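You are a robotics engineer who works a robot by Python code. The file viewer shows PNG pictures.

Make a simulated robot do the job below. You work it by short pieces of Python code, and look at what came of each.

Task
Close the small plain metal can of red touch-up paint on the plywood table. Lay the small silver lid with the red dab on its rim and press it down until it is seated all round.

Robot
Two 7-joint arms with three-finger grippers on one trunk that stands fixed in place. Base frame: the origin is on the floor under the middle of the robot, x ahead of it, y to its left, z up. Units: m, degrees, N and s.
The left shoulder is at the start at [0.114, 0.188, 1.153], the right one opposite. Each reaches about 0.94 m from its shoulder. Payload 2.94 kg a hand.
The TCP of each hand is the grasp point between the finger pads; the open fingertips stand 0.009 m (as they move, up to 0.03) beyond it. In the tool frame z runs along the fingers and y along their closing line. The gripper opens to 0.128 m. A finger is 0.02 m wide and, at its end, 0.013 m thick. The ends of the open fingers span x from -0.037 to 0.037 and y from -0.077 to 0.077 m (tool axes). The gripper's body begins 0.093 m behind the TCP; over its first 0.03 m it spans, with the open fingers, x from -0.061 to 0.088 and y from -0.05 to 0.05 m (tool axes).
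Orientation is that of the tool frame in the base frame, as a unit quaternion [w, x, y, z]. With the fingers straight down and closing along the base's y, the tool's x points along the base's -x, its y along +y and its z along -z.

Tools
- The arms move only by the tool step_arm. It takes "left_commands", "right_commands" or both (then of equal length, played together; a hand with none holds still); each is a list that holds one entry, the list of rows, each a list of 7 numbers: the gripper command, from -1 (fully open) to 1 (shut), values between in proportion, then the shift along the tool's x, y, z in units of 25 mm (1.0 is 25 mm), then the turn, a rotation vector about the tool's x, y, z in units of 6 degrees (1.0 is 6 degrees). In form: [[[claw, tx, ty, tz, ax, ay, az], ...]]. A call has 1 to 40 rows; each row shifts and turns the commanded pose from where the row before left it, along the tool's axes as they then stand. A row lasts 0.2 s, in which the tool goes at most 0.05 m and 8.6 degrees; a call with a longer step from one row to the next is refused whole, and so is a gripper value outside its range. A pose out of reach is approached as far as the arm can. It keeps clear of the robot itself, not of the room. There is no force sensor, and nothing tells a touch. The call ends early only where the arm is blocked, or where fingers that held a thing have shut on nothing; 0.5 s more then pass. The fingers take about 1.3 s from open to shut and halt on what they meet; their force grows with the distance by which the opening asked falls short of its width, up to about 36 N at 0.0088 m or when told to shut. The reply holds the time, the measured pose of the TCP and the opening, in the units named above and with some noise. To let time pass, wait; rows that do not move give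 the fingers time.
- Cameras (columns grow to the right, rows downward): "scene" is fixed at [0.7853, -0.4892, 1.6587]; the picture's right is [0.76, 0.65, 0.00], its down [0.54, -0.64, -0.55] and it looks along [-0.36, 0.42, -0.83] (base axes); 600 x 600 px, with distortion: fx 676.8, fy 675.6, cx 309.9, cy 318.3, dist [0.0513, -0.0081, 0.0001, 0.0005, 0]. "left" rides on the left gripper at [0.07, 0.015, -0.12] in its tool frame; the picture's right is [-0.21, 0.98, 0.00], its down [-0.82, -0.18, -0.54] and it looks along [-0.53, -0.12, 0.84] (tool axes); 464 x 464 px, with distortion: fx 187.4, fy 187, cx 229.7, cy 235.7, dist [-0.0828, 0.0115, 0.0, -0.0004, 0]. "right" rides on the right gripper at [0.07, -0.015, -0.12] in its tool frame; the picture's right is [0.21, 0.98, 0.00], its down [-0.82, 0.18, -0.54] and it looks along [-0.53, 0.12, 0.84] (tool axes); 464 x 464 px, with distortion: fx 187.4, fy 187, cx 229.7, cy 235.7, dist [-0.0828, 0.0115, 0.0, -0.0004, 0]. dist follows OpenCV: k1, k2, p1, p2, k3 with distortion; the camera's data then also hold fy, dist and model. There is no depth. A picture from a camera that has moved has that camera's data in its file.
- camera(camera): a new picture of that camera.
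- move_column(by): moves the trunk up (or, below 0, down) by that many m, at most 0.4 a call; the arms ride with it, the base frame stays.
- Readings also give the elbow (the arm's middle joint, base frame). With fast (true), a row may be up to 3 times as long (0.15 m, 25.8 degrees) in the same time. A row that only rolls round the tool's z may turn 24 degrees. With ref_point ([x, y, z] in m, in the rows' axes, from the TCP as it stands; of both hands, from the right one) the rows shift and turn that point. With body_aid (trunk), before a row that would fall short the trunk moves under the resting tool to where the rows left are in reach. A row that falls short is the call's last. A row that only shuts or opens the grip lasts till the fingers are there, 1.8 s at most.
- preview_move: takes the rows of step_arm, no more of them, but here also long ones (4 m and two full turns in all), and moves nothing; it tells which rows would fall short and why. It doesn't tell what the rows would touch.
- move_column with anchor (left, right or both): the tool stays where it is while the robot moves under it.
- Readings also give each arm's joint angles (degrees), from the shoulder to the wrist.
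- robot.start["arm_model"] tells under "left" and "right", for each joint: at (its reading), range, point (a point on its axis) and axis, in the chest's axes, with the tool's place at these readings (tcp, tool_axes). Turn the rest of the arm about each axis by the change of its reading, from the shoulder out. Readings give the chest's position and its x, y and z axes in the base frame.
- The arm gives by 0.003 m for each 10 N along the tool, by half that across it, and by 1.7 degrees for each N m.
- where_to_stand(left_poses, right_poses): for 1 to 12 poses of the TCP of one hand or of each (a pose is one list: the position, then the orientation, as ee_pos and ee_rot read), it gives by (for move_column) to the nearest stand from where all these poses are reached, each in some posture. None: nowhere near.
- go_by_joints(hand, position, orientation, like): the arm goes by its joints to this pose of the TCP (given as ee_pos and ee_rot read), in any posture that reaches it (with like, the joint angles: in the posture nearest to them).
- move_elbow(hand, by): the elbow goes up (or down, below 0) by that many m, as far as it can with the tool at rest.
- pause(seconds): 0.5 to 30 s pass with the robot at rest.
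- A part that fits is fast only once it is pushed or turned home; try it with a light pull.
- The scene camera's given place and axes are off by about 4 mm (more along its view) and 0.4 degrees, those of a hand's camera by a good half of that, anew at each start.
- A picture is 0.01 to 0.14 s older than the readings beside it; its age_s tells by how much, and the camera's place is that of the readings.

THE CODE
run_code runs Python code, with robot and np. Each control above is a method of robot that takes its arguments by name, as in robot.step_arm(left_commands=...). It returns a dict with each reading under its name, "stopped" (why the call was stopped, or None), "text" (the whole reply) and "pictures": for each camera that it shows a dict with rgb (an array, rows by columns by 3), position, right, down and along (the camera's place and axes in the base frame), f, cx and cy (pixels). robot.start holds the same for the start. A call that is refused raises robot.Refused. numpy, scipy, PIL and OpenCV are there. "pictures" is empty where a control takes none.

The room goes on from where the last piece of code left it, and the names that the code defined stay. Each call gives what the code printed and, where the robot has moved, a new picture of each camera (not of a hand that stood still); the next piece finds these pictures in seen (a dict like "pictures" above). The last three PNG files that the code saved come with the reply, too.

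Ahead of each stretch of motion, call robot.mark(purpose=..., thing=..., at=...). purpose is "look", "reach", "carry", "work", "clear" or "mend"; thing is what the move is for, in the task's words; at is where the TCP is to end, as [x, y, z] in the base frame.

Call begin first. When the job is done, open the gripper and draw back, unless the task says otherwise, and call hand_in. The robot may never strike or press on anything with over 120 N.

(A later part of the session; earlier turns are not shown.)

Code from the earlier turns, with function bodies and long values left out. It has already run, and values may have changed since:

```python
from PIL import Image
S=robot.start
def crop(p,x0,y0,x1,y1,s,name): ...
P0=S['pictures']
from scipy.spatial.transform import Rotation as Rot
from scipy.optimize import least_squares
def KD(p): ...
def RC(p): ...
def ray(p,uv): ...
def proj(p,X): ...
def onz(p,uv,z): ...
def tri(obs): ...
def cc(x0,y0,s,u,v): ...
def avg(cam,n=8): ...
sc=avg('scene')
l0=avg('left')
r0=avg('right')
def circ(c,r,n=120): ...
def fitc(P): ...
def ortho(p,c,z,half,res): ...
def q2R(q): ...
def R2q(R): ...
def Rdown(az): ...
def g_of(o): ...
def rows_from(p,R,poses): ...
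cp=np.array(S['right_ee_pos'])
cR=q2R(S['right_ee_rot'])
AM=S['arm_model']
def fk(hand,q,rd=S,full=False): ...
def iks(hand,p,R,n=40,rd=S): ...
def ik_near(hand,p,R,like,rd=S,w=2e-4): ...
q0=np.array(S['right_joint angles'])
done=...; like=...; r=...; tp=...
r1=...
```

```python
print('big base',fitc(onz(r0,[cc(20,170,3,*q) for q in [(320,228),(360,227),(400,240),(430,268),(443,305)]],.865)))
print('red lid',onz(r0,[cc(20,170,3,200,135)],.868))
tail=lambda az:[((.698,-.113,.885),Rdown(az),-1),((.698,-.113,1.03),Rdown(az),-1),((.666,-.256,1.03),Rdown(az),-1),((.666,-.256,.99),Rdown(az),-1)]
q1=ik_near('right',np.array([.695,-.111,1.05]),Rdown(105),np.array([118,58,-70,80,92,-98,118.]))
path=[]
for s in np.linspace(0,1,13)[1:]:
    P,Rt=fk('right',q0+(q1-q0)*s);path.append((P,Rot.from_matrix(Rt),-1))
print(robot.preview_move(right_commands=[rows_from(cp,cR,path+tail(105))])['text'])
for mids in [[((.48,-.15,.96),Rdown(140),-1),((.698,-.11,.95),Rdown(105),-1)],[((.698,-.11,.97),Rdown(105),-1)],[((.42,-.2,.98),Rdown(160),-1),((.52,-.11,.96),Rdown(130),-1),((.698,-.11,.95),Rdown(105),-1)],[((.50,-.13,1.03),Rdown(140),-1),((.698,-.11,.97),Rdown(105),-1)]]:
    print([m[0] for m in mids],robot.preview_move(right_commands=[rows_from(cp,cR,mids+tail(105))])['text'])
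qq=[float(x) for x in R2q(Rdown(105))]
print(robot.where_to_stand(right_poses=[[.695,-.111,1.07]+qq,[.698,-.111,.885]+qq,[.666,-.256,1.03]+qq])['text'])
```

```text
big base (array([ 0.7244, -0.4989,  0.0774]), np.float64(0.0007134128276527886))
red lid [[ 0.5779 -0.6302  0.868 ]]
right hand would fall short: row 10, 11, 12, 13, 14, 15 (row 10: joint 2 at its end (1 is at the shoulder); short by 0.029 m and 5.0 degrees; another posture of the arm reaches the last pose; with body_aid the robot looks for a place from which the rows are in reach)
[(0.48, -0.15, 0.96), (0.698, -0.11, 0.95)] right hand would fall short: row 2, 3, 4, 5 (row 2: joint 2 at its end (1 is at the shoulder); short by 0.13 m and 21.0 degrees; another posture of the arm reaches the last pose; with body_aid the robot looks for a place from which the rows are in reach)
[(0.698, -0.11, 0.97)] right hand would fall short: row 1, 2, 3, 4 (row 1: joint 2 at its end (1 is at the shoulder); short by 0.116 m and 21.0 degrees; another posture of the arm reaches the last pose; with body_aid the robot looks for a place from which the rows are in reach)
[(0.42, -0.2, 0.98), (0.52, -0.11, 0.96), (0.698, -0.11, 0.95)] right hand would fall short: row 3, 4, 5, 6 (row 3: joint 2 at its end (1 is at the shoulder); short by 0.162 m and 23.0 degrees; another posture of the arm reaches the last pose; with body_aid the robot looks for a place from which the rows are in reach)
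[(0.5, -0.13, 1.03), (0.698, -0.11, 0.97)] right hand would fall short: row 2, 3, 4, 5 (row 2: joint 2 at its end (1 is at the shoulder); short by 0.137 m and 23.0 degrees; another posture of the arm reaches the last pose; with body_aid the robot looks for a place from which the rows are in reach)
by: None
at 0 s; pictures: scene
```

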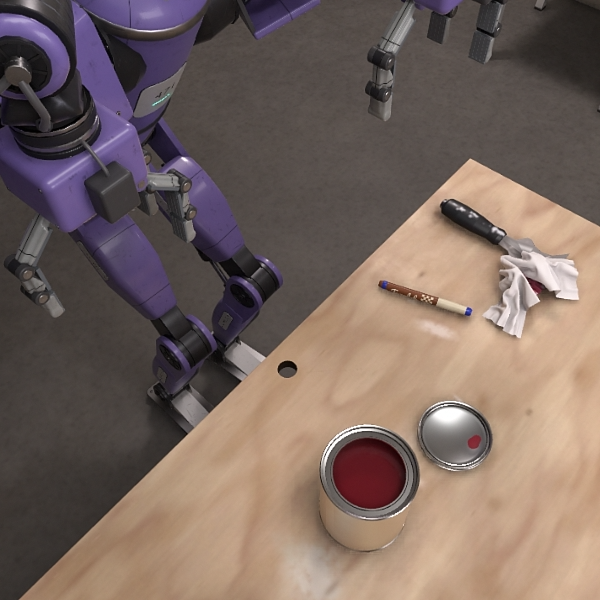

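```python
for az in [105,140,180,285]:
    qq=[float(x) for x in R2q(Rdown(az))]
    print(az,[ (p,robot.where_to_stand(right_poses=[list(p)+qq])['text']) for p in [(.695,-.111,1.07),(.695,-.111,1.0),(.698,-.111,.885),(.666,-.256,1.03),(.6,-.25,1.1)]])
for az in [180,270,90]:
    qq=[float(x) for x in R2q(Rdown(az))]
    print('L',az,[ (p,robot.where_to_stand(left_poses=[list(p)+qq])['text']) for p in [(.695,-.111,1.07),(.698,-.111,.885),(.666,-.256,1.03),(.666,-.256,1.0)]])
```

```text
105 [((0.695, -0.111, 1.07), 'by: None'), ((0.695, -0.111, 1.0), 'by: 0.1'), ((0.698, -0.111, 0.885), 'by: 0.0'), ((0.666, -0.256, 1.03), 'by: 0.0'), ((0.6, -0.25, 1.1), 'by: 0.0')]
140 [((0.695, -0.111, 1.07), 'by: None'), ((0.695, -0.111, 1.0), 'by: 0.1'), ((0.698, -0.111, 0.885), 'by: 0.0'), ((0.666, -0.256, 1.03), 'by: 0.0'), ((0.6, -0.25, 1.1), 'by: 0.0')]
180 [((0.695, -0.111, 1.07), 'by: None'), ((0.695, -0.111, 1.0), 'by: 0.1'), ((0.698, -0.111, 0.885), 'by: 0.0'), ((0.666, -0.256, 1.03), 'by: 0.0'), ((0.6, -0.25, 1.1), 'by: 0.0')]
285 [((0.695, -0.111, 1.07), 'by: None'), ((0.695, -0.111, 1.0), 'by: 0.1'), ((0.698, -0.111, 0.885), 'by: 0.0'), ((0.666, -0.256, 1.03), 'by: 0.0'), ((0.6, -0.25, 1.1), 'by: 0.0')]
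L 180 [((0.695, -0.111, 1.07), 'by: None'), ((0.698, -0.111, 0.885), 'by: -0.1'), ((0.666, -0.256, 1.03), 'by: None'), ((0.666, -0.256, 1.0), 'by: None')]
L 270 [((0.695, -0.111, 1.07), 'by: None'), ((0.698, -0.111, 0.885), 'by: -0.1'), ((0.666, -0.256, 1.03), 'by: None'), ((0.666, -0.256, 1.0), 'by: None')]
L 90 [((0.695, -0.111, 1.07), 'by: None'), ((0.698, -0.111, 0.885), 'by: -0.1'), ((0.666, -0.256, 1.03), 'by: None'), ((0.666, -0.256, 1.0), 'by: None')]
at 0 s; pictures: scene
```

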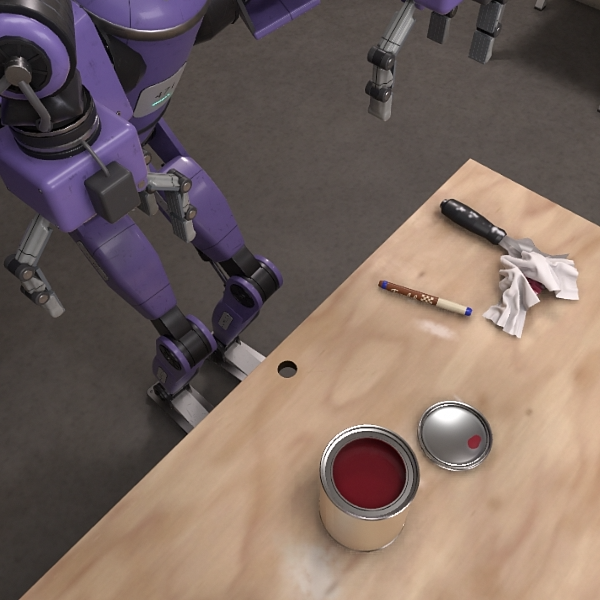

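```python
qq=[float(x) for x in R2q(Rdown(105))]
import time
t0=time.time()
for xy in [(.698,-.111),(.68,-.16),(.666,-.256),(.64,-.111),(.58,-.13),(.6,-.2)]:
    print(xy,[(z,robot.where_to_stand(right_poses=[list(xy)+[z]+qq])['text'][4:]) for z in [.9,.93,.96,.99,1.02,1.05,1.08,1.12]],time.time()-t0)
```

```text
(0.698, -0.111) [(0.9, '0.1'), (0.93, '0.1'), (0.96, '0.1'), (0.99, '0.1'), (1.02, '0.1'), (1.05, 'None'), (1.08, 'None'), (1.12, 'None')] 1.2344913482666016
(0.68, -0.16) [(0.9, '0.0'), (0.93, '0.1'), (0.96, '0.1'), (0.99, '0.1'), (1.02, '0.1'), (1.05, '0.1'), (1.08, '0.2'), (1.12, '0.2')] 2.466050148010254
(0.666, -0.256) [(0.9, '-0.1'), (0.93, '0.0'), (0.96, '0.0'), (0.99, '0.0'), (1.02, '0.0'), (1.05, '0.0'), (1.08, '0.1'), (1.12, '0.2')] 3.654982566833496
(0.64, -0.111) [(0.9, '0.0'), (0.93, '0.1'), (0.96, '0.1'), (0.99, '0.1'), (1.02, '0.1'), (1.05, '0.2'), (1.08, '0.2'), (1.12, '0.2')] 4.869276285171509
(0.58, -0.13) [(0.9, '0.0'), (0.93, '0.0'), (0.96, '-0.1'), (0.99, '-0.1'), (1.02, '-0.1'), (1.05, '0.1'), (1.08, '0.2'), (1.12, '0.2')] 6.307213306427002
(0.6, -0.2) [(0.9, '0.0'), (0.93, '0.0'), (0.96, '0.0'), (0.99, '0.0'), (1.02, '0.0'), (1.05, '0.0'), (1.08, '0.0'), (1.12, '0.0')] 7.458716154098511
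at 0 s; pictures: scene
```

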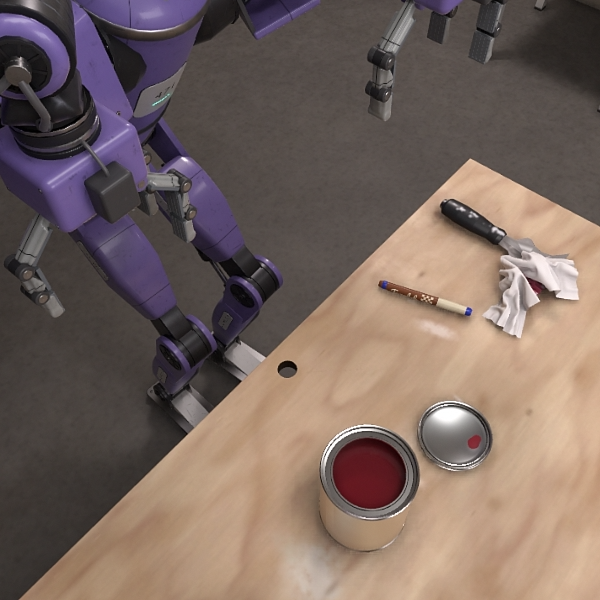

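```python
def tilt(R,ax,deg): return Rot.from_rotvec(np.array(ax,float)*np.radians(deg))*R
tests={
'down':[((.38,-.308,1.0),Rdown(180),-1),((.5,-.15,.98),Rdown(140),-1)],
'downout':[((.42,-.36,1.0),Rdown(180),-1),((.5,-.15,.98),Rdown(140),-1)],
'downfwd':[((.46,-.31,.98),Rdown(170),-1),((.52,-.15,.96),Rdown(140),-1)],
'downback':[((.34,-.33,1.05),Rdown(180),-1),((.42,-.3,.95),Rdown(170),-1),((.52,-.15,.95),Rdown(140),-1)],
'tiltx':[((.40,-.30,1.10),tilt(Rdown(180),(1,0,0),25),-1),((.52,-.2,1.03),tilt(Rdown(150),(1,0,0),30),-1)],
'tilty':[((.46,-.30,1.10),tilt(Rdown(180),(0,1,0),-25),-1),((.56,-.18,1.05),tilt(Rdown(150),(0,1,0),-25),-1)],
'tiltxy':[((.46,-.23,1.10),tilt(Rdown(165),(.6,-.8,0),30),-1),((.58,-.15,1.04),tilt(Rdown(135),(.6,-.8,0),30),-1)],
'tiltxy2':[((.46,-.23,1.06),tilt(Rdown(165),(.6,-.8,0),40),-1),((.58,-.14,1.0),tilt(Rdown(135),(.6,-.8,0),35),-1)],
}
for k,m in tests.items():
    print(k,robot.preview_move(right_commands=[rows_from(cp,cR,m+[((.698,-.11,.97),Rdown(105),-1)]+tail(105))])['text'])
```

```text
down right hand would fall short: row 3, 4, 5, 6 (row 3: joint 2 at its end (1 is at the shoulder); short by 0.125 m and 22.0 degrees; another posture of the arm reaches the last pose; with body_aid the robot looks for a place from which the rows are in reach)
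downout right hand would fall short: row 3, 4, 5, 6 (row 3: joint 2 at its end (1 is at the shoulder); short by 0.125 m and 22.0 degrees; another posture of the arm reaches the last pose; with body_aid the robot looks for a place from which the rows are in reach)
downfwd right hand would fall short: row 3, 4, 5, 6 (row 3: joint 2 at its end (1 is at the shoulder); short by 0.123 m and 23.0 degrees; another posture of the arm reaches the last pose; with body_aid the robot looks for a place from which the rows are in reach)
downback right hand would fall short: row 4, 5, 6, 7 (row 4: joint 2 at its end (1 is at the shoulder); short by 0.125 m and 24.0 degrees; another posture of the arm reaches the last pose; with body_aid the robot looks for a place from which the rows are in reach)
tiltx right hand would fall short: row 3, 4, 5, 6 (row 3: joint 2 at its end (1 is at the shoulder); short by 0.073 m and 19.0 degrees; another posture of the arm reaches the last pose; with body_aid the robot looks for a place from which the rows are in reach)
tilty right hand would fall short: row 3, 4, 5, 6 (row 3: joint 2 at its end (1 is at the shoulder); short by 0.087 m and 25.0 degrees; another posture of the arm reaches the last pose; with body_aid the robot looks for a place from which the rows are in reach)
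tiltxy right hand would fall short: row 3, 4, 5, 6 (row 3: joint 2 at its end (1 is at the shoulder); short by 0.063 m and 19.0 degrees; another posture of the arm reaches the last pose; with body_aid the robot looks for a place from which the rows are in reach)
tiltxy2 right hand would fall short: row 3, 4, 5, 6, 7 (row 3: the arm would meet the robot's body; short by 0.05 m and 18.0 degrees; another posture of the arm reaches the last pose; with body_aid the robot looks for a place from which the rows are in reach)
at 0 s; pictures: scene
```

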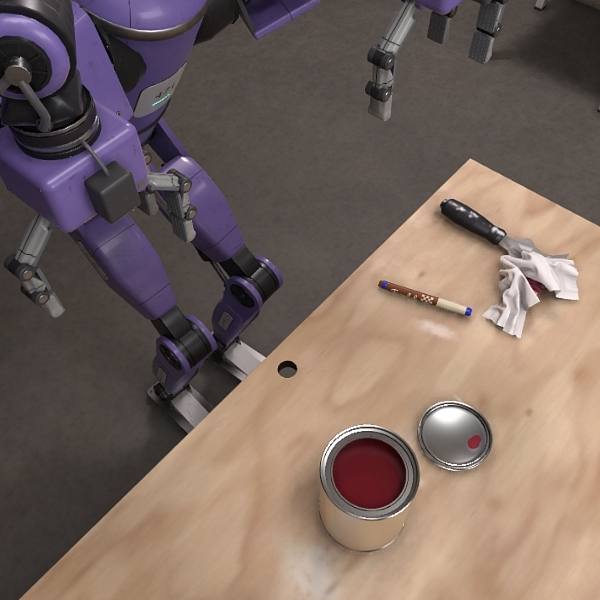

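```python
for p in [(.695,-.111,1.07),(.698,-.111,1.02),(.698,-.111,.96),(.698,-.111,.885),(.64,-.111,1.02),(.66,-.15,1.1),(.6,-.2,1.08),(.58,-.13,1.02)]:
    print(p,robot.preview_move(right_commands=[rows_from(cp,cR,[(p,Rdown(105),-1)])])['text'])
lp=np.array(S['left_ee_pos']);lR=q2R(S['left_ee_rot'])
for p in [(.695,.111,1.07),(.695,-.111,1.0),(.698,-.111,.885),(.666,-.256,1.02)]:
    print('L',p,robot.preview_move(left_commands=[rows_from(lp,lR,[(p,Rdown(180),-1)])])['text'])
```

```text
(0.695, -0.111, 1.07) right hand would fall short: row 1 (row 1: joint 2 at its end (1 is at the shoulder); short by 0.11 m and 22.0 degrees; the last pose is in reach with the trunk moved by 0.15 m; with body_aid the robot looks for a place from which the rows are in reach)
(0.698, -0.111, 1.02) right hand would fall short: row 1 (row 1: joint 2 at its end (1 is at the shoulder); short by 0.111 m and 21.0 degrees; the last pose is in reach with the trunk moved by 0.1 m; with body_aid the robot looks for a place from which the rows are in reach)
(0.698, -0.111, 0.96) right hand would fall short: row 1 (row 1: joint 2 at its end (1 is at the shoulder); short by 0.116 m and 21.0 degrees; the last pose is in reach with the trunk moved by 0.1 m; with body_aid the robot looks for a place from which the rows are in reach)
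(0.698, -0.111, 0.885) right hand would fall short: row 1 (row 1: joint 2 at its end (1 is at the shoulder); short by 0.13 m and 21.0 degrees; another posture of the arm reaches the last pose; with body_aid the robot looks for a place from which the rows are in reach)
(0.64, -0.111, 1.02) right hand would fall short: row 1 (row 1: joint 2 at its end (1 is at the shoulder); short by 0.066 m and 13.0 degrees; the last pose is in reach with the trunk moved by 0.1 m; with body_aid the robot looks for a place from which the rows are in reach)
(0.66, -0.15, 1.1) right hand would fall short: row 1 (row 1: joint 2 at its end (1 is at the shoulder); short by 0.059 m and 13.0 degrees; the last pose is in reach with the trunk moved by 0.15 m; with body_aid the robot looks for a place from which the rows are in reach)
(0.6, -0.2, 1.08) every row is in reach
(0.58, -0.13, 1.02) right hand would fall short: row 1 (row 1: joint 2 at its end (1 is at the shoulder); short by 0.006 m and 1.0 degrees; the last pose is in reach with the trunk moved by -0.05 m; with body_aid the robot looks for a place from which the rows are in reach)
L (0.695, 0.111, 1.07) every row is in reach
L (0.695, -0.111, 1.0) every row is in reach
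L (0.698, -0.111, 0.885) every row is in reach
L (0.666, -0.256, 1.02) left hand would fall short: row 1 (row 1: the arm is stretched; short by 0.02 m and 0.0 degrees; no clear posture reaches the last pose from here; it does with the tool turned by [-11.0, -11.0, 0.0] degrees about the base axes; with body_aid the robot looks for a place from which the rows are in reach)
at 0 s; pictures: scene
```

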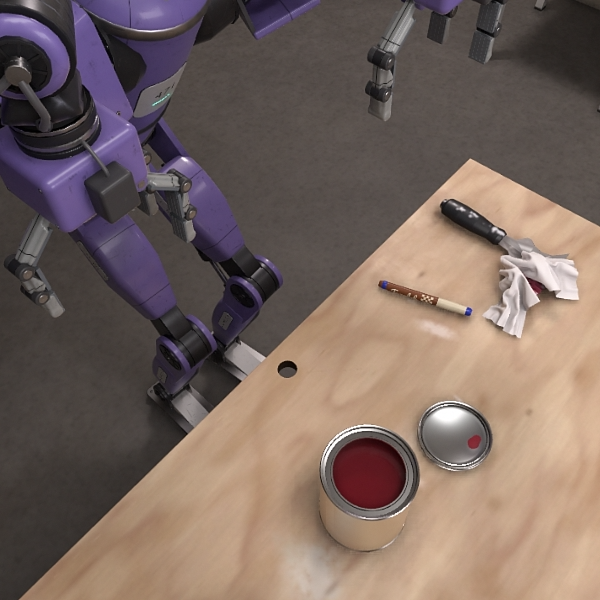

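```python
for p in [(.68,-.115,1.06),(.68,-.115,1.02),(.64,-.12,1.04),(.62,-.11,1.0)]:
    out=[]
    for t in [10,15,20,25,30,40]:
        R=tilt(Rdown(105),(.3,-.954,0),t)
        tx=robot.preview_move(right_commands=[rows_from(cp,cR,[(p,R,-1)])])['text']
        out.append((t,'every' if 'every' in tx else 'another' if 'another posture' in tx else 'no', robot.where_to_stand(right_poses=[list(p)+[float(x) for x in R2q(R)]])['text'][4:]))
    print(p,out)
```

```text
(0.68, -0.115, 1.06) [(10, 'no', '0.1'), (15, 'no', '0.1'), (20, 'no', '0.1'), (25, 'every', '0.0'), (30, 'every', '0.0'), (40, 'every', '0.0')]
(0.68, -0.115, 1.02) [(10, 'no', '0.1'), (15, 'no', '0.1'), (20, 'another', '0.0'), (25, 'every', '0.0'), (30, 'every', '0.0'), (40, 'every', '0.0')]
(0.64, -0.12, 1.04) [(10, 'no', '0.1'), (15, 'every', '0.0'), (20, 'every', '0.0'), (25, 'every', '0.0'), (30, 'every', '0.0'), (40, 'every', '0.0')]
(0.62, -0.11, 1.0) [(10, 'no', '-0.1'), (15, 'every', '0.0'), (20, 'every', '0.0'), (25, 'every', '0.0'), (30, 'every', '0.0'), (40, 'every', '0.0')]
at 0 s; pictures: scene
```

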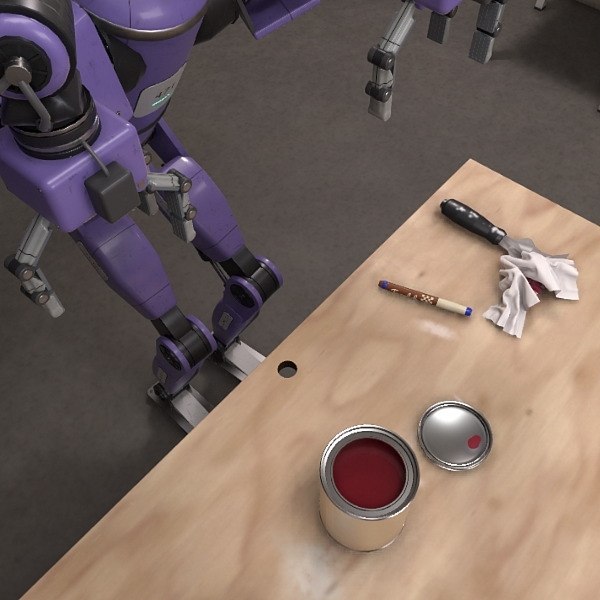

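```python
def clearance(q1):
    # lowest fingertip height over the small can along the straight joint path
    low=9
    for s in np.linspace(0,1,40):
        P,Rt=fk('right',q0+(q1-q0)*s)
        for f in [(0,-.077,.01),(.037,.077,.01),(-.037,.077,.01),(0,-.09,-.04),(.037,.09,-.04),(-.037,.09,-.04)]:
            X=P+Rt@np.array(f)
            if np.hypot(X[0]-.666,X[1]+.255)<.075: low=min(low,X[2]-.985)
    return low
robot.mark(purpose="reach",thing="small silver lid with the red dab",at=[0.698,-0.111,0.886])
done=False
for p in [(.698,-.111,1.04),(.69,-.10,1.025),(.70,-.09,1.02)]:
  for t in [0,8,15]:
    R=tilt(Rdown(105),(.3,-.954,0),t)
    for lk in [[100,45,-35,75,65,-105,115.],[118,55,-70,76,90,-92,120.],[135,55,-100,76,110,-85,120.]]:
        like=ik_near('right',np.array(p),R,np.array(lk))
        c=clearance(like)
        if c<.02: print('skip',p,t,c);continue
        try:
            r=robot.go_by_joints(hand='right',position=list(p),orientation=[float(x) for x in R2q(R)],like=[float(x) for x in like])
            print(p,t,like,r['text']);done=True;break
        except robot.Refused as e: print(p,t,np.round(like),round(c,3),e)
    if done:break
  if done:break
if done:
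    rd1=r
    sc1=avg('scene');r1=avg('right');l1=avg('left')
    crop(r1,60,100,400,340,4,'a.png')
```

```text
(0.698, -0.111, 1.04) 0 [ 112.   48.  -44.   71.   78. -115.  120.] 0.041 it found no way there; nothing moved
(0.698, -0.111, 1.04) 0 [ 123.   55.  -69.   72.   95. -102.  121.] 0.041 it found no way there; nothing moved
(0.698, -0.111, 1.04) 0 [139.  56. -97.  72. 113. -88. 118.] 0.103 it found no way there; nothing moved
(0.698, -0.111, 1.04) 8 [ 105.   47.  -33.   81.   70. -115.  122.] 0.054 it found no way there; nothing moved
(0.698, -0.111, 1.04) 8 [121.  59. -67.  81.  92. -95. 125.] 0.056 it found no way there; nothing moved
(0.698, -0.111, 1.04) 8 [139.  61. -97.  82. 108. -80. 122.] 0.118 it found no way there; nothing moved
(0.698, -0.111, 1.04) 15 [ 101.   49.  -31.   88.   67. -111.  124.] 0.061 it found no way there; nothing moved
(0.698, -0.111, 1.04) 15 [120.  63. -66.  89.  89. -89. 128.] 0.066 it found no way there; nothing moved
(0.698, -0.111, 1.04) 15 [139.  66. -96.  89. 103. -73. 127.] 0.123 it found no way there; nothing moved
(0.69, -0.1, 1.025) 0 [ 109.   47.  -43.   74.   77. -115.  122.] 0.031 it found no way there; nothing moved
(0.69, -0.1, 1.025) 0 [ 122.   55.  -69.   75.   95. -100.  124.] 0.037 it found no way there; nothing moved
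(0.69, -0.1, 1.025) 0 [138.  56. -98.  75. 112. -86. 120.] 0.106 it found no way there; nothing moved
(0.69, -0.1, 1.025) 8 [ 103.   46.  -33.   83.   69. -115.  124.] 0.043 it found no way there; nothing moved
(0.69, -0.1, 1.025) 8 [120.  59. -68.  84.  92. -94. 128.] 0.051 it found no way there; nothing moved
(0.69, -0.1, 1.025) 8 [138.  61. -97.  84. 107. -78. 125.] 0.118 it found no way there; nothing moved
(0.69, -0.1, 1.025) 15 [  99.   49.  -31.   91.   67. -110.  126.] 0.049 it found no way there; nothing moved
(0.69, -0.1, 1.025) 15 [118.  63. -66.  92.  88. -88. 131.] 0.057 it found no way there; nothing moved
(0.69, -0.1, 1.025) 15 [138.  65. -97.  92. 102. -72. 130.] 0.121 it found no way there; nothing moved
(0.7, -0.09, 1.02) 0 [ 110.   44.  -42.   71.   74. -115.  121.] 0.03 it found no way there; nothing moved
(0.7, -0.09, 1.02) 0 [ 122.   52.  -70.   72.   95. -100.  123.] 0.037 it found no way there; nothing moved
(0.7, -0.09, 1.02) 0 [137.  54. -97.  72. 112. -86. 119.] 0.1 it found no way there; nothing moved
(0.7, -0.09, 1.02) 8 [ 104.   45.  -34.   81.   68. -114.  123.] 0.041 it found no way there; nothing moved
(0.7, -0.09, 1.02) 8 [121.  57. -68.  81.  91. -93. 127.] 0.045 it found no way there; nothing moved
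(0.7, -0.09, 1.02) 8 [138.  59. -97.  81. 107. -78. 124.] 0.113 it found no way there; nothing moved
(0.7, -0.09, 1.02) 15 [ 100.   47.  -33.   88.   65. -109.  125.] 0.046 it found no way there; nothing moved
(0.7, -0.09, 1.02) 15 [119.  61. -67.  89.  87. -88. 130.] 0.055 it found no way there; nothing moved
(0.7, -0.09, 1.02) 15 [138.  63. -97.  89. 102. -72. 129.] 0.122 it found no way there; nothing moved
at 0 s; pictures: scene
```

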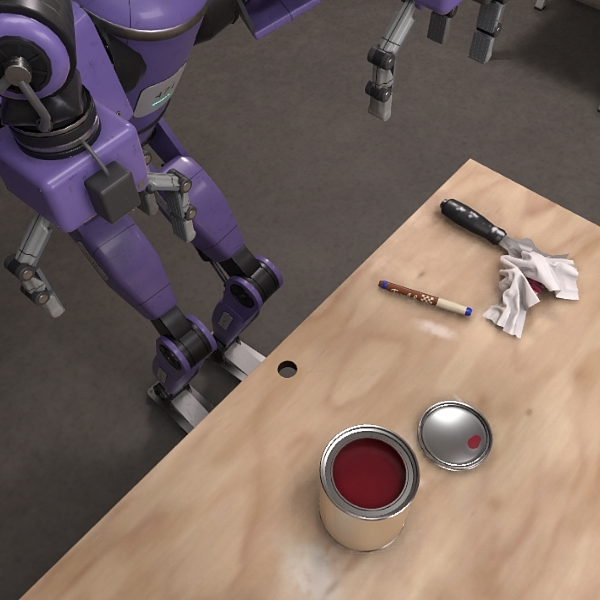

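```python
ql=[float(x) for x in R2q(Rdown(255))]
print('left now',robot.where_to_stand(left_poses=[list(map(float,lp))+list(S['left_ee_rot'])])['text'])
for xy in [(.698,.111),(.666,.256)]:
    print('L',xy,[(z,robot.where_to_stand(left_poses=[list(xy)+[z]+ql])['text'][4:]) for z in [.885,.9,.93,.96,.99,1.02,1.05,1.08,1.12]])
qq=[float(x) for x in R2q(Rdown(105))]
print(robot.where_to_stand(right_poses=[[.698,-.111,1.0]+qq,[.698,-.111,.885]+qq,[.666,-.256,1.03]+qq,[.666,-.256,.99]+qq,[.68,-.18,1.04]+qq])['text'])
# range of joint 1 in the roomy family
def fam(p,R,rd=S):
    out=[]
    for q3 in range(-110,11,10):
        def f(q):
            P,Rt=fk('right',q,rd); return np.r_[(P-p)*10,(Rot.from_matrix(Rt)*R.inv()).as_rotvec()*3,(q[2]-q3)*.01]
        s=least_squares(f,[110,55,q3,75,85,-95,120.])
        if s.cost<1e-8 and s.x[5]>-117: out.append(tuple(np.round(s.x[[0,1,2,5]]).astype(int).tolist()))
    return out
for p,R,lab in [((.698,-.111,.885),Rdown(105),'ok'),((.698,-.111,.9),Rdown(105),'no'),((.68,-.16,.9),Rdown(105),'ok'),((.68,-.16,.93),Rdown(105),'no'),((.666,-.256,.9),Rdown(105),'no'),((.58,-.13,.93),Rdown(105),'ok'),((.58,-.13,.96),Rdown(105),'no'),((.68,-.115,1.02),tilt(Rdown(105),(.3,-.954,0),20),'ok'),((.68,-.115,1.02),tilt(Rdown(105),(.3,-.954,0),15),'no')]:
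    print(p,lab,fam(np.array(p),R))
m=tests['tiltxy2']
for k in [1,2]: print(robot.preview_move(right_commands=[rows_from(cp,cR,m[:k])])['text'])
for p in [(.698,-.111,.885),(.666,-.256,.9),(.666,-.256,1.0),(.6,-.3,.9),(.6,-.3,1.0)]:
    print(p,robot.preview_move(right_commands=[rows_from(cp,cR,m+[(p,Rdown(105),-1)])])['text'])
```

```text
left now by: 0.0
L (0.698, 0.111) [(0.885, '-0.1'), (0.9, '-0.1'), (0.93, '-0.1'), (0.96, '0.0'), (0.99, '0.0'), (1.02, '0.0'), (1.05, '0.0'), (1.08, '0.0'), (1.12, '0.0')]
L (0.666, 0.256) [(0.885, '0.0'), (0.9, '0.0'), (0.93, '0.0'), (0.96, '0.0'), (0.99, '0.0'), (1.02, '0.0'), (1.05, '0.0'), (1.08, '0.0'), (1.12, '0.0')]
by: 0.1
(0.698, -0.111, 0.885) ok [(132, 53, -110, -69), (126, 54, -100, -74), (121, 55, -90, -79), (115, 54, -80, -84), (109, 53, -70, -90), (104, 51, -60, -95), (99, 48, -50, -101), (95, 44, -40, -107), (91, 38, -30, -113)]
(0.698, -0.111, 0.9) no [(133, 53, -110, -70), (128, 55, -100, -75), (122, 55, -90, -80), (116, 55, -80, -85), (111, 53, -70, -91), (106, 51, -60, -96), (101, 48, -50, -102), (96, 44, -40, -108), (93, 39, -30, -114)]
(0.68, -0.16, 0.9) ok [(133, 61, -110, -70), (127, 62, -100, -74), (121, 63, -90, -79), (115, 62, -80, -84), (109, 61, -70, -90), (103, 59, -60, -95), (98, 56, -50, -101), (93, 52, -40, -107), (89, 46, -30, -113)]
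(0.68, -0.16, 0.93) no [(136, 62, -110, -72), (130, 63, -100, -77), (124, 63, -90, -82), (118, 63, -80, -87), (112, 62, -70, -92), (106, 60, -60, -97), (101, 57, -50, -103), (96, 52, -40, -109), (92, 47, -30, -115)]
(0.666, -0.256, 0.9) no [(131, 72, -110, -70), (125, 73, -100, -75), (118, 74, -90, -79), (112, 73, -80, -83), (106, 72, -70, -87), (99, 70, -60, -92), (94, 68, -50, -97), (89, 64, -40, -103), (84, 59, -30, -109), (81, 53, -20, -115)]
(0.58, -0.13, 0.93) ok [(140, 69, -110, -69), (133, 70, -100, -74), (125, 70, -90, -80), (118, 70, -80, -85), (111, 69, -70, -90), (104, 66, -60, -96), (97, 63, -50, -102), (91, 58, -40, -110)]
(0.58, -0.13, 0.96) no [(143, 69, -110, -72), (136, 71, -100, -77), (129, 71, -90, -82), (121, 71, -80, -87), (114, 69, -70, -92), (107, 67, -60, -98), (100, 64, -50, -104), (94, 59, -40, -111)]
(0.68, -0.115, 1.02) ok [(147, 69, -110, -61), (140, 70, -100, -66), (133, 71, -90, -71), (126, 70, -80, -76), (119, 69, -70, -81), (112, 67, -60, -86), (106, 64, -50, -92), (100, 59, -40, -99), (95, 53, -30, -106), (91, 46, -20, -114)]
(0.68, -0.115, 1.02) no [(147, 66, -110, -65), (140, 68, -100, -70), (133, 68, -90, -75), (126, 68, -80, -80), (120, 66, -70, -85), (113, 64, -60, -91), (107, 61, -50, -97), (102, 57, -40, -103), (97, 51, -30, -111)]
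every row is in reach
every row is in reach
(0.698, -0.111, 0.885) right hand would fall short: row 3 (row 3: the arm would meet the robot's body; short by 0.016 m and 4.0 degrees; another posture of the arm reaches the last pose; with body_aid the robot looks for a place from which the rows are in reach)
(0.666, -0.256, 0.9) every row is in reach
(0.666, -0.256, 1.0) every row is in reach
(0.6, -0.3, 0.9) every row is in reach
(0.6, -0.3, 1.0) every row is in reach
at 0 s; pictures: scene
```

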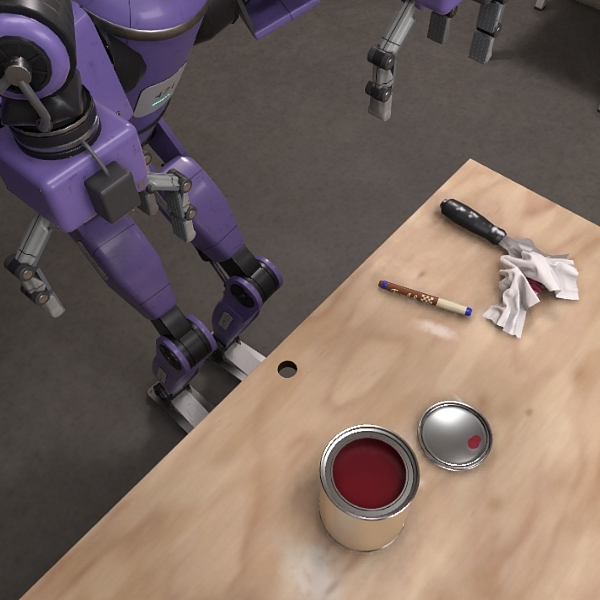

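```python
print('L',robot.preview_move(left_commands=[rows_from(lp,lR,[((.698,.111,1.0),Rdown(255),-1),((.698,.111,.885),Rdown(255),-1),((.698,.111,1.02),Rdown(255),-1),((.666,.256,1.02),Rdown(255),-1)])])['text'])
m=tests['tiltxy2']
for name,w in {'viacan':[m[0],((.64,-.22,1.10),Rdown(120),-1),((.698,-.111,1.05),Rdown(105),-1)],
  'viacan2':[m[0],((.60,-.22,1.15),Rdown(120),-1),((.698,-.111,1.10),Rdown(105),-1)],
  'viacan3':m+[((.62,-.2,1.12),Rdown(120),-1),((.698,-.111,1.08),Rdown(105),-1)]}.items():
    print(name,robot.preview_move(right_commands=[rows_from(cp,cR,w+tail(105))])['text'])
for z in [1.02,1.03,1.04,1.05,1.07]:
    print(z,robot.preview_move(right_commands=[rows_from(cp,cR,[((.698,-.111,z),Rdown(105),-1)])])['text'][110:190])
```

```text
L every row is in reach
viacan right hand would fall short: row 3, 4, 5, 6 (row 3: joint 2 at its end (1 is at the shoulder); short by 0.133 m and 15.0 degrees; another posture of the arm reaches the last pose; with body_aid the robot looks for a place from which the rows are in reach)
viacan2 right hand would fall short: row 3, 4, 5, 6 (row 3: joint 2 at its end (1 is at the shoulder); short by 0.128 m and 12.0 degrees; another posture of the arm reaches the last pose; with body_aid the robot looks for a place from which the rows are in reach)
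viacan3 right hand would fall short: row 4, 5, 6, 7 (row 4: joint 2 at its end (1 is at the shoulder); short by 0.124 m and 15.0 degrees; another posture of the arm reaches the last pose; with body_aid the robot looks for a place from which the rows are in reach)
1.02 0 degrees; the last pose is in reach with the trunk moved by 0.1 m; with body_ai
1.03 0 degrees; the last pose is in reach with the trunk moved by 0.1 m; with body_ai
1.04  degrees; the last pose is in reach with the trunk moved by 0.15 m; with body_ai
1.05 0 degrees; the last pose is in reach with the trunk moved by 0.15 m; with body_a
1.07 0 degrees; the last pose is in reach with the trunk moved by 0.15 m; with body_a
at 0 s; pictures: scene
```

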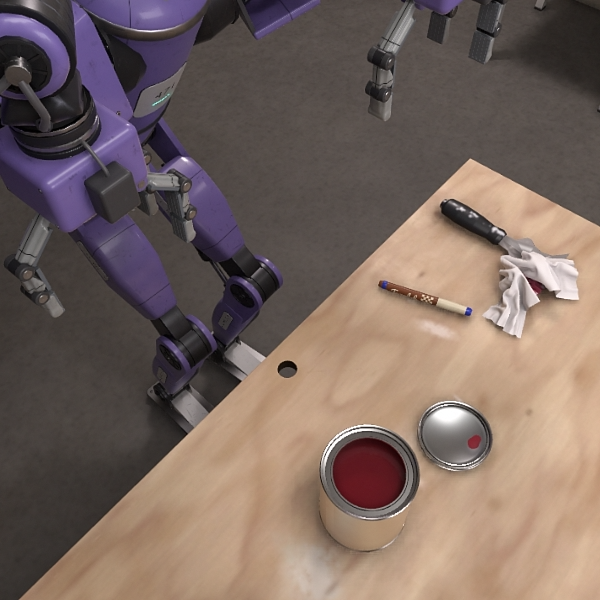

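```python
robot.mark(purpose="reach",thing="small silver lid with the red dab",at=[0.698,-0.111,0.886])
r=robot.move_column(by=0.1,anchor='both');print(r['text']);rdT=r
cp=np.array(r['right_ee_pos']);cR=q2R(r['right_ee_rot']);q0=np.array(r['right_joint angles'])
tail=lambda az:[((.698,-.111,.885),Rdown(az),-1),((.695,-.13,1.01),Rdown(az),-1),((.666,-.256,1.03),Rdown(az),-1),((.666,-.256,.99),Rdown(az),-1)]
for k,m in {'direct':[((.62,-.13,1.05),Rdown(120),-1)],**tests}.items():
    print(k,robot.preview_move(right_commands=[rows_from(cp,cR,m+[((.698,-.11,.97),Rdown(105),-1)]+tail(105))])['text'])
```

```text
t: 2.1
left_ee_pos: [0.4879, 0.0393, 1.211]
left_ee_rot: [0.0, -0.001, 1.0, 0.0]
left_opening: 0.1279
left_joint angles: [122.1, 59.0, -61.9, 107.3, -69.0, 104.2, -99.9]
left_elbow: [0.403, 0.3522, 1.3542]
right_ee_pos: [0.3784, -0.3073, 1.1504]
right_ee_rot: [0.0, 0.001, 1.0, 0.001]
right_opening: 0.1278
right_joint angles: [33.0, 102.2, 17.4, 128.6, 114.0, -101.7, 51.5]
right_elbow: [0.152, -0.5437, 1.3089]
trunk travel left (down, up): [-0.447, 0.1]
chest position: [0.045, 0.0012, 1.2387]
chest axes: [[0.9077, 0.0, -0.4196], [0.0, 1.0, 0.0], [0.4196, 0.0, 0.9077]]
direct every row is in reach
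down every row is in reach
downout every row is in reach
downfwd every row is in reach
downback every row is in reach
tiltx every row is in reach
tilty every row is in reach
tiltxy every row is in reach
tiltxy2 every row is in reach
at 2 s; pictures: scene
```

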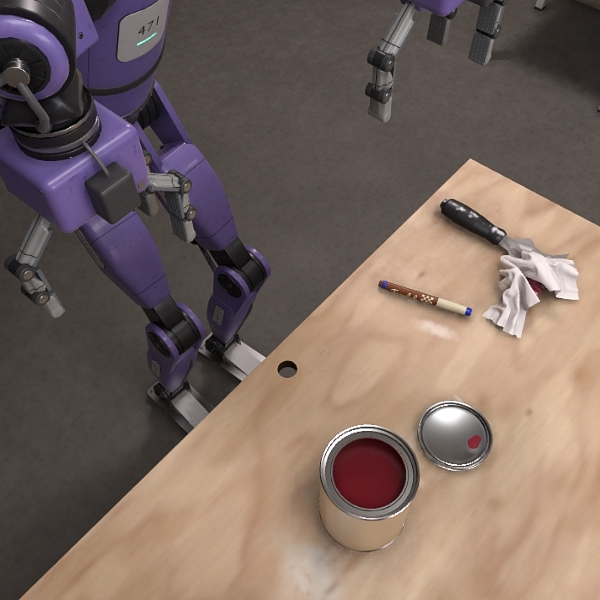

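```python
from scipy.spatial.transform import Slerp
from math import comb
cg=-1.0
def plan(ctrl,R1,g1,n,p0=None,R0=None,g0=None):
    p0=cp if p0 is None else p0;R0=cR if R0 is None else R0;g0=cg if g0 is None else g0
    C=np.array([p0]+[np.array(c,float) for c in ctrl]);d=len(C)-1
    u=np.linspace(0,1,400);B=sum(np.outer(comb(d,i)*u**i*(1-u)**(d-i),C[i]) for i in range(d+1))
    L=np.r_[0,np.cumsum(np.linalg.norm(np.diff(B,axis=0),axis=1))]+1e-9*u
    sl=Slerp([0,1],Rot.concatenate([R0,R1]));out=[]
    for k in range(1,n+1):
        t=k/n;s=.35*t+.65*(3*t*t-2*t**3)
        out.append((np.array([np.interp(s*L[-1],L,B[:,j]) for j in range(3)]),sl(min(s,1)),g1))
    return out
def run(poses,check=True):
    global cp,cR,cg,last
    rows=rows_from(cp,cR,poses)
    if check:
        t=robot.preview_move(right_commands=[rows])['text']
        if 'every row' not in t: print('PREVIEW',t);return None
    r=robot.step_arm(right_commands=[rows]);last=r
    cp,cR,cg=np.array(poses[-1][0]),poses[-1][1],poses[-1][2]
    print('stopped',r['stopped'],'t',r['t'],'cmd',cp,'meas',r['right_ee_pos'],'d(mm)',np.round((np.array(r['right_ee_pos'])-cp)*1000,1),'rot err',np.round(np.degrees((q2R(r['right_ee_rot'])*cR.inv()).as_rotvec()),2),'open',r['right_opening'],r['right_joint angles'],r['chest position'])
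    return r
robot.mark(purpose="reach",thing="small silver lid with the red dab",at=[0.698,-0.111,0.886])
r=run(plan([(.56,-.17,1.10),(.675,-.118,1.015)],Rdown(105),g_of(.108),14))
if r:
    rd1=r;sc1=avg('scene');r1=avg('right');l1=avg('left')
    crop(r1,60,100,400,340,4,'a.png')
```

```text
stopped None t 5.8 cmd [ 0.675 -0.118  1.015] meas [0.6756, -0.1183, 1.0155] d(mm) [ 0.6 -0.3  0.5] rot err [ 0.05  0.25 -0.21] open 0.108 [92.0, 45.3, -44.8, 76.1, 72.7, -105.8, 120.0] [0.0448, -0.0005, 1.239]
at 6 s; pictures: scene, right, a.png
```

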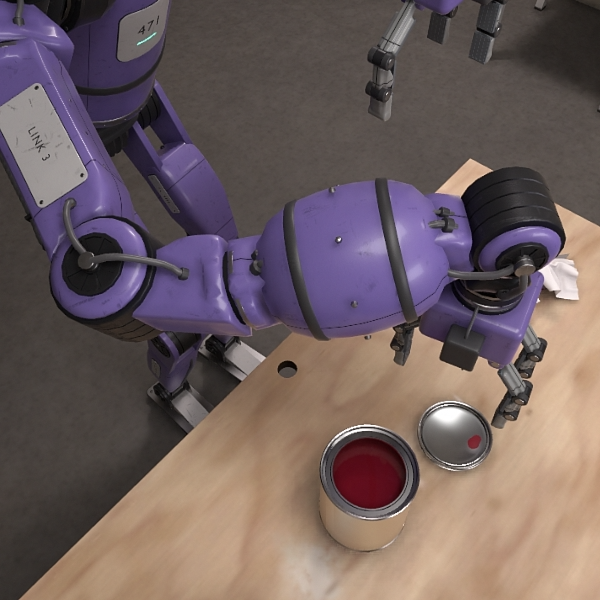

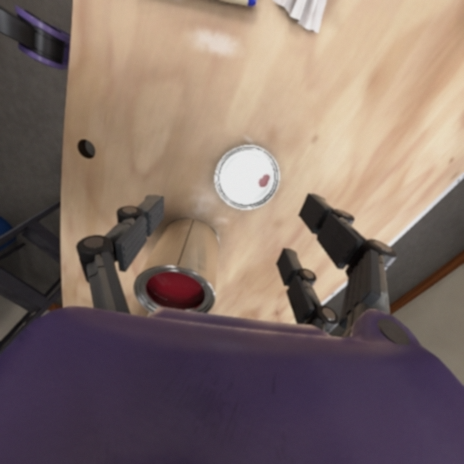

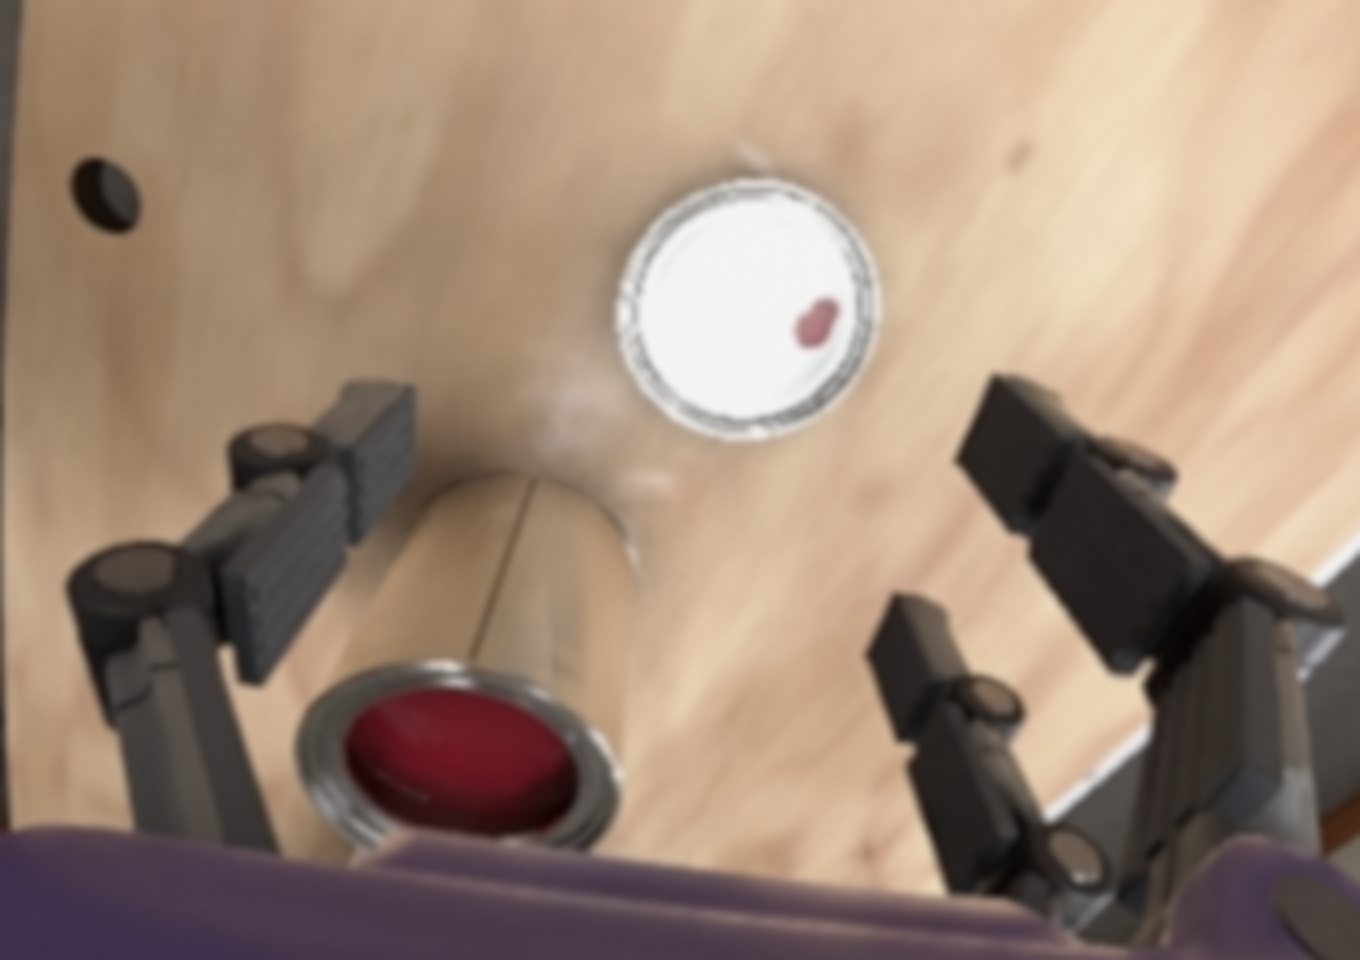

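```python
def toolpose(p,hand='right'):
    # tool pose from a hand picture's (averaged) camera data
    Rc=RC(p).T; R=Rc@CAMR[hand].T; return p['position']-R@CAMP[hand],R
CAMP={'right':np.array([.07,-.015,-.12]),'left':np.array([.07,.015,-.12])}
def mount(pos):
    a=np.array([0,0,-.009])-pos;a/=np.linalg.norm(a);rr=np.cross([0,0,1],a);rr/=np.linalg.norm(rr);rr*=np.sign(rr[1]);return np.c_[rr,np.cross(a,rr),a]
CAMR={h:mount(CAMP[h]) for h in CAMP}
print(CAMR['right'].T)
for h in ['right','left']:
    print(h,(q2R(S[h+'_ee_rot']).as_matrix().T@RC(P0[h]).T).T, q2R(S[h+'_ee_rot']).inv().apply(P0[h]['position']-S[h+'_ee_pos']))
c=robot.camera(camera='right');print(c['text'],c.keys())
print([robot.camera(camera='right')['pictures']['right']['position'] for i in range(4)])
print(toolpose(r1),toolpose(r0))
def tooly(p,uv,y,hand='right'):
    P,R=toolpose(p,hand);d=ray(p,uv)@R;o=CAMP[hand];return o+d*((y-o[1])/d[:,1])[:,None]
print(tooly(r1,[cc(60,100,4,*q) for q in [(414,386),(415,473)]],-.054))
print(tooly(r1,[cc(60,100,4,*q) for q in [(995,373),(955,459),(896,593),(866,654)]],.054))
print(tooly(r0,[cc(20,170,3,*q) for q in [(379,86),(380,153)]],-.064))
print(tooly(r0,[cc(20,170,3,*q) for q in [(915,92),(883,158),(831,259),(807,305)]],.064))
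crop(sc1,380,300,560,480,6,'a.png')
Image.fromarray(np.hstack([ortho(p,(.68,-.1),.865,.28,.001) for p in (sc,r1,l0)])).save('b.png')
crop(l1,100,150,300,350,5,'c.png')
```

```text
[[ 0.2095  0.9778 -0.    ]
 [-0.8217  0.1761 -0.542 ]
 [-0.53    0.1136  0.8404]]
right [[ 0.2146  0.9767  0.0012]
 [-0.8221  0.1813 -0.5397]
 [-0.5273  0.1148  0.8419]] [ 0.0694 -0.0151 -0.12  ]
left [[-0.2144  0.9767 -0.0003]
 [-0.8228 -0.1808 -0.5388]
 [-0.5263 -0.1153  0.8424]] [ 0.0693  0.0155 -0.1197]
taken dict_keys(['stopped', 'text', 'taken', 'pictures'])
[array([ 0.6419, -0.0548,  1.1349]), array([ 0.6419, -0.0548,  1.1349]), array([ 0.6419, -0.0548,  1.1349]), array([ 0.6419, -0.0548,  1.1349])]
(array([ 0.6742, -0.1183,  1.0147]), array([[-0.2611,  0.9653, -0.0034],
       [ 0.9653,  0.2611,  0.0012],
       [ 0.002 , -0.003 , -1.    ]])) (array([ 0.3798, -0.3077,  1.1501]), array([[-1.    , -0.0032, -0.0004],
       [-0.0032,  1.    ,  0.0002],
       [ 0.0004,  0.0002, -1.    ]]))
[[ 0.0095 -0.054   0.015 ]
 [-0.011  -0.054   0.0175]]
[[ 0.0351  0.054   0.0158]
 [ 0.016   0.054   0.0166]
 [-0.0183  0.054   0.0159]
 [-0.0378  0.054   0.0168]]
[[ 0.009  -0.064   0.0067]
 [-0.0096 -0.064   0.0064]]
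[[ 0.0348  0.064   0.0071]
 [ 0.0161  0.064   0.0067]
 [-0.0184  0.064   0.0068]
 [-0.037   0.064   0.0067]]
at 6 s; pictures: a.png, b.png, c.png
```

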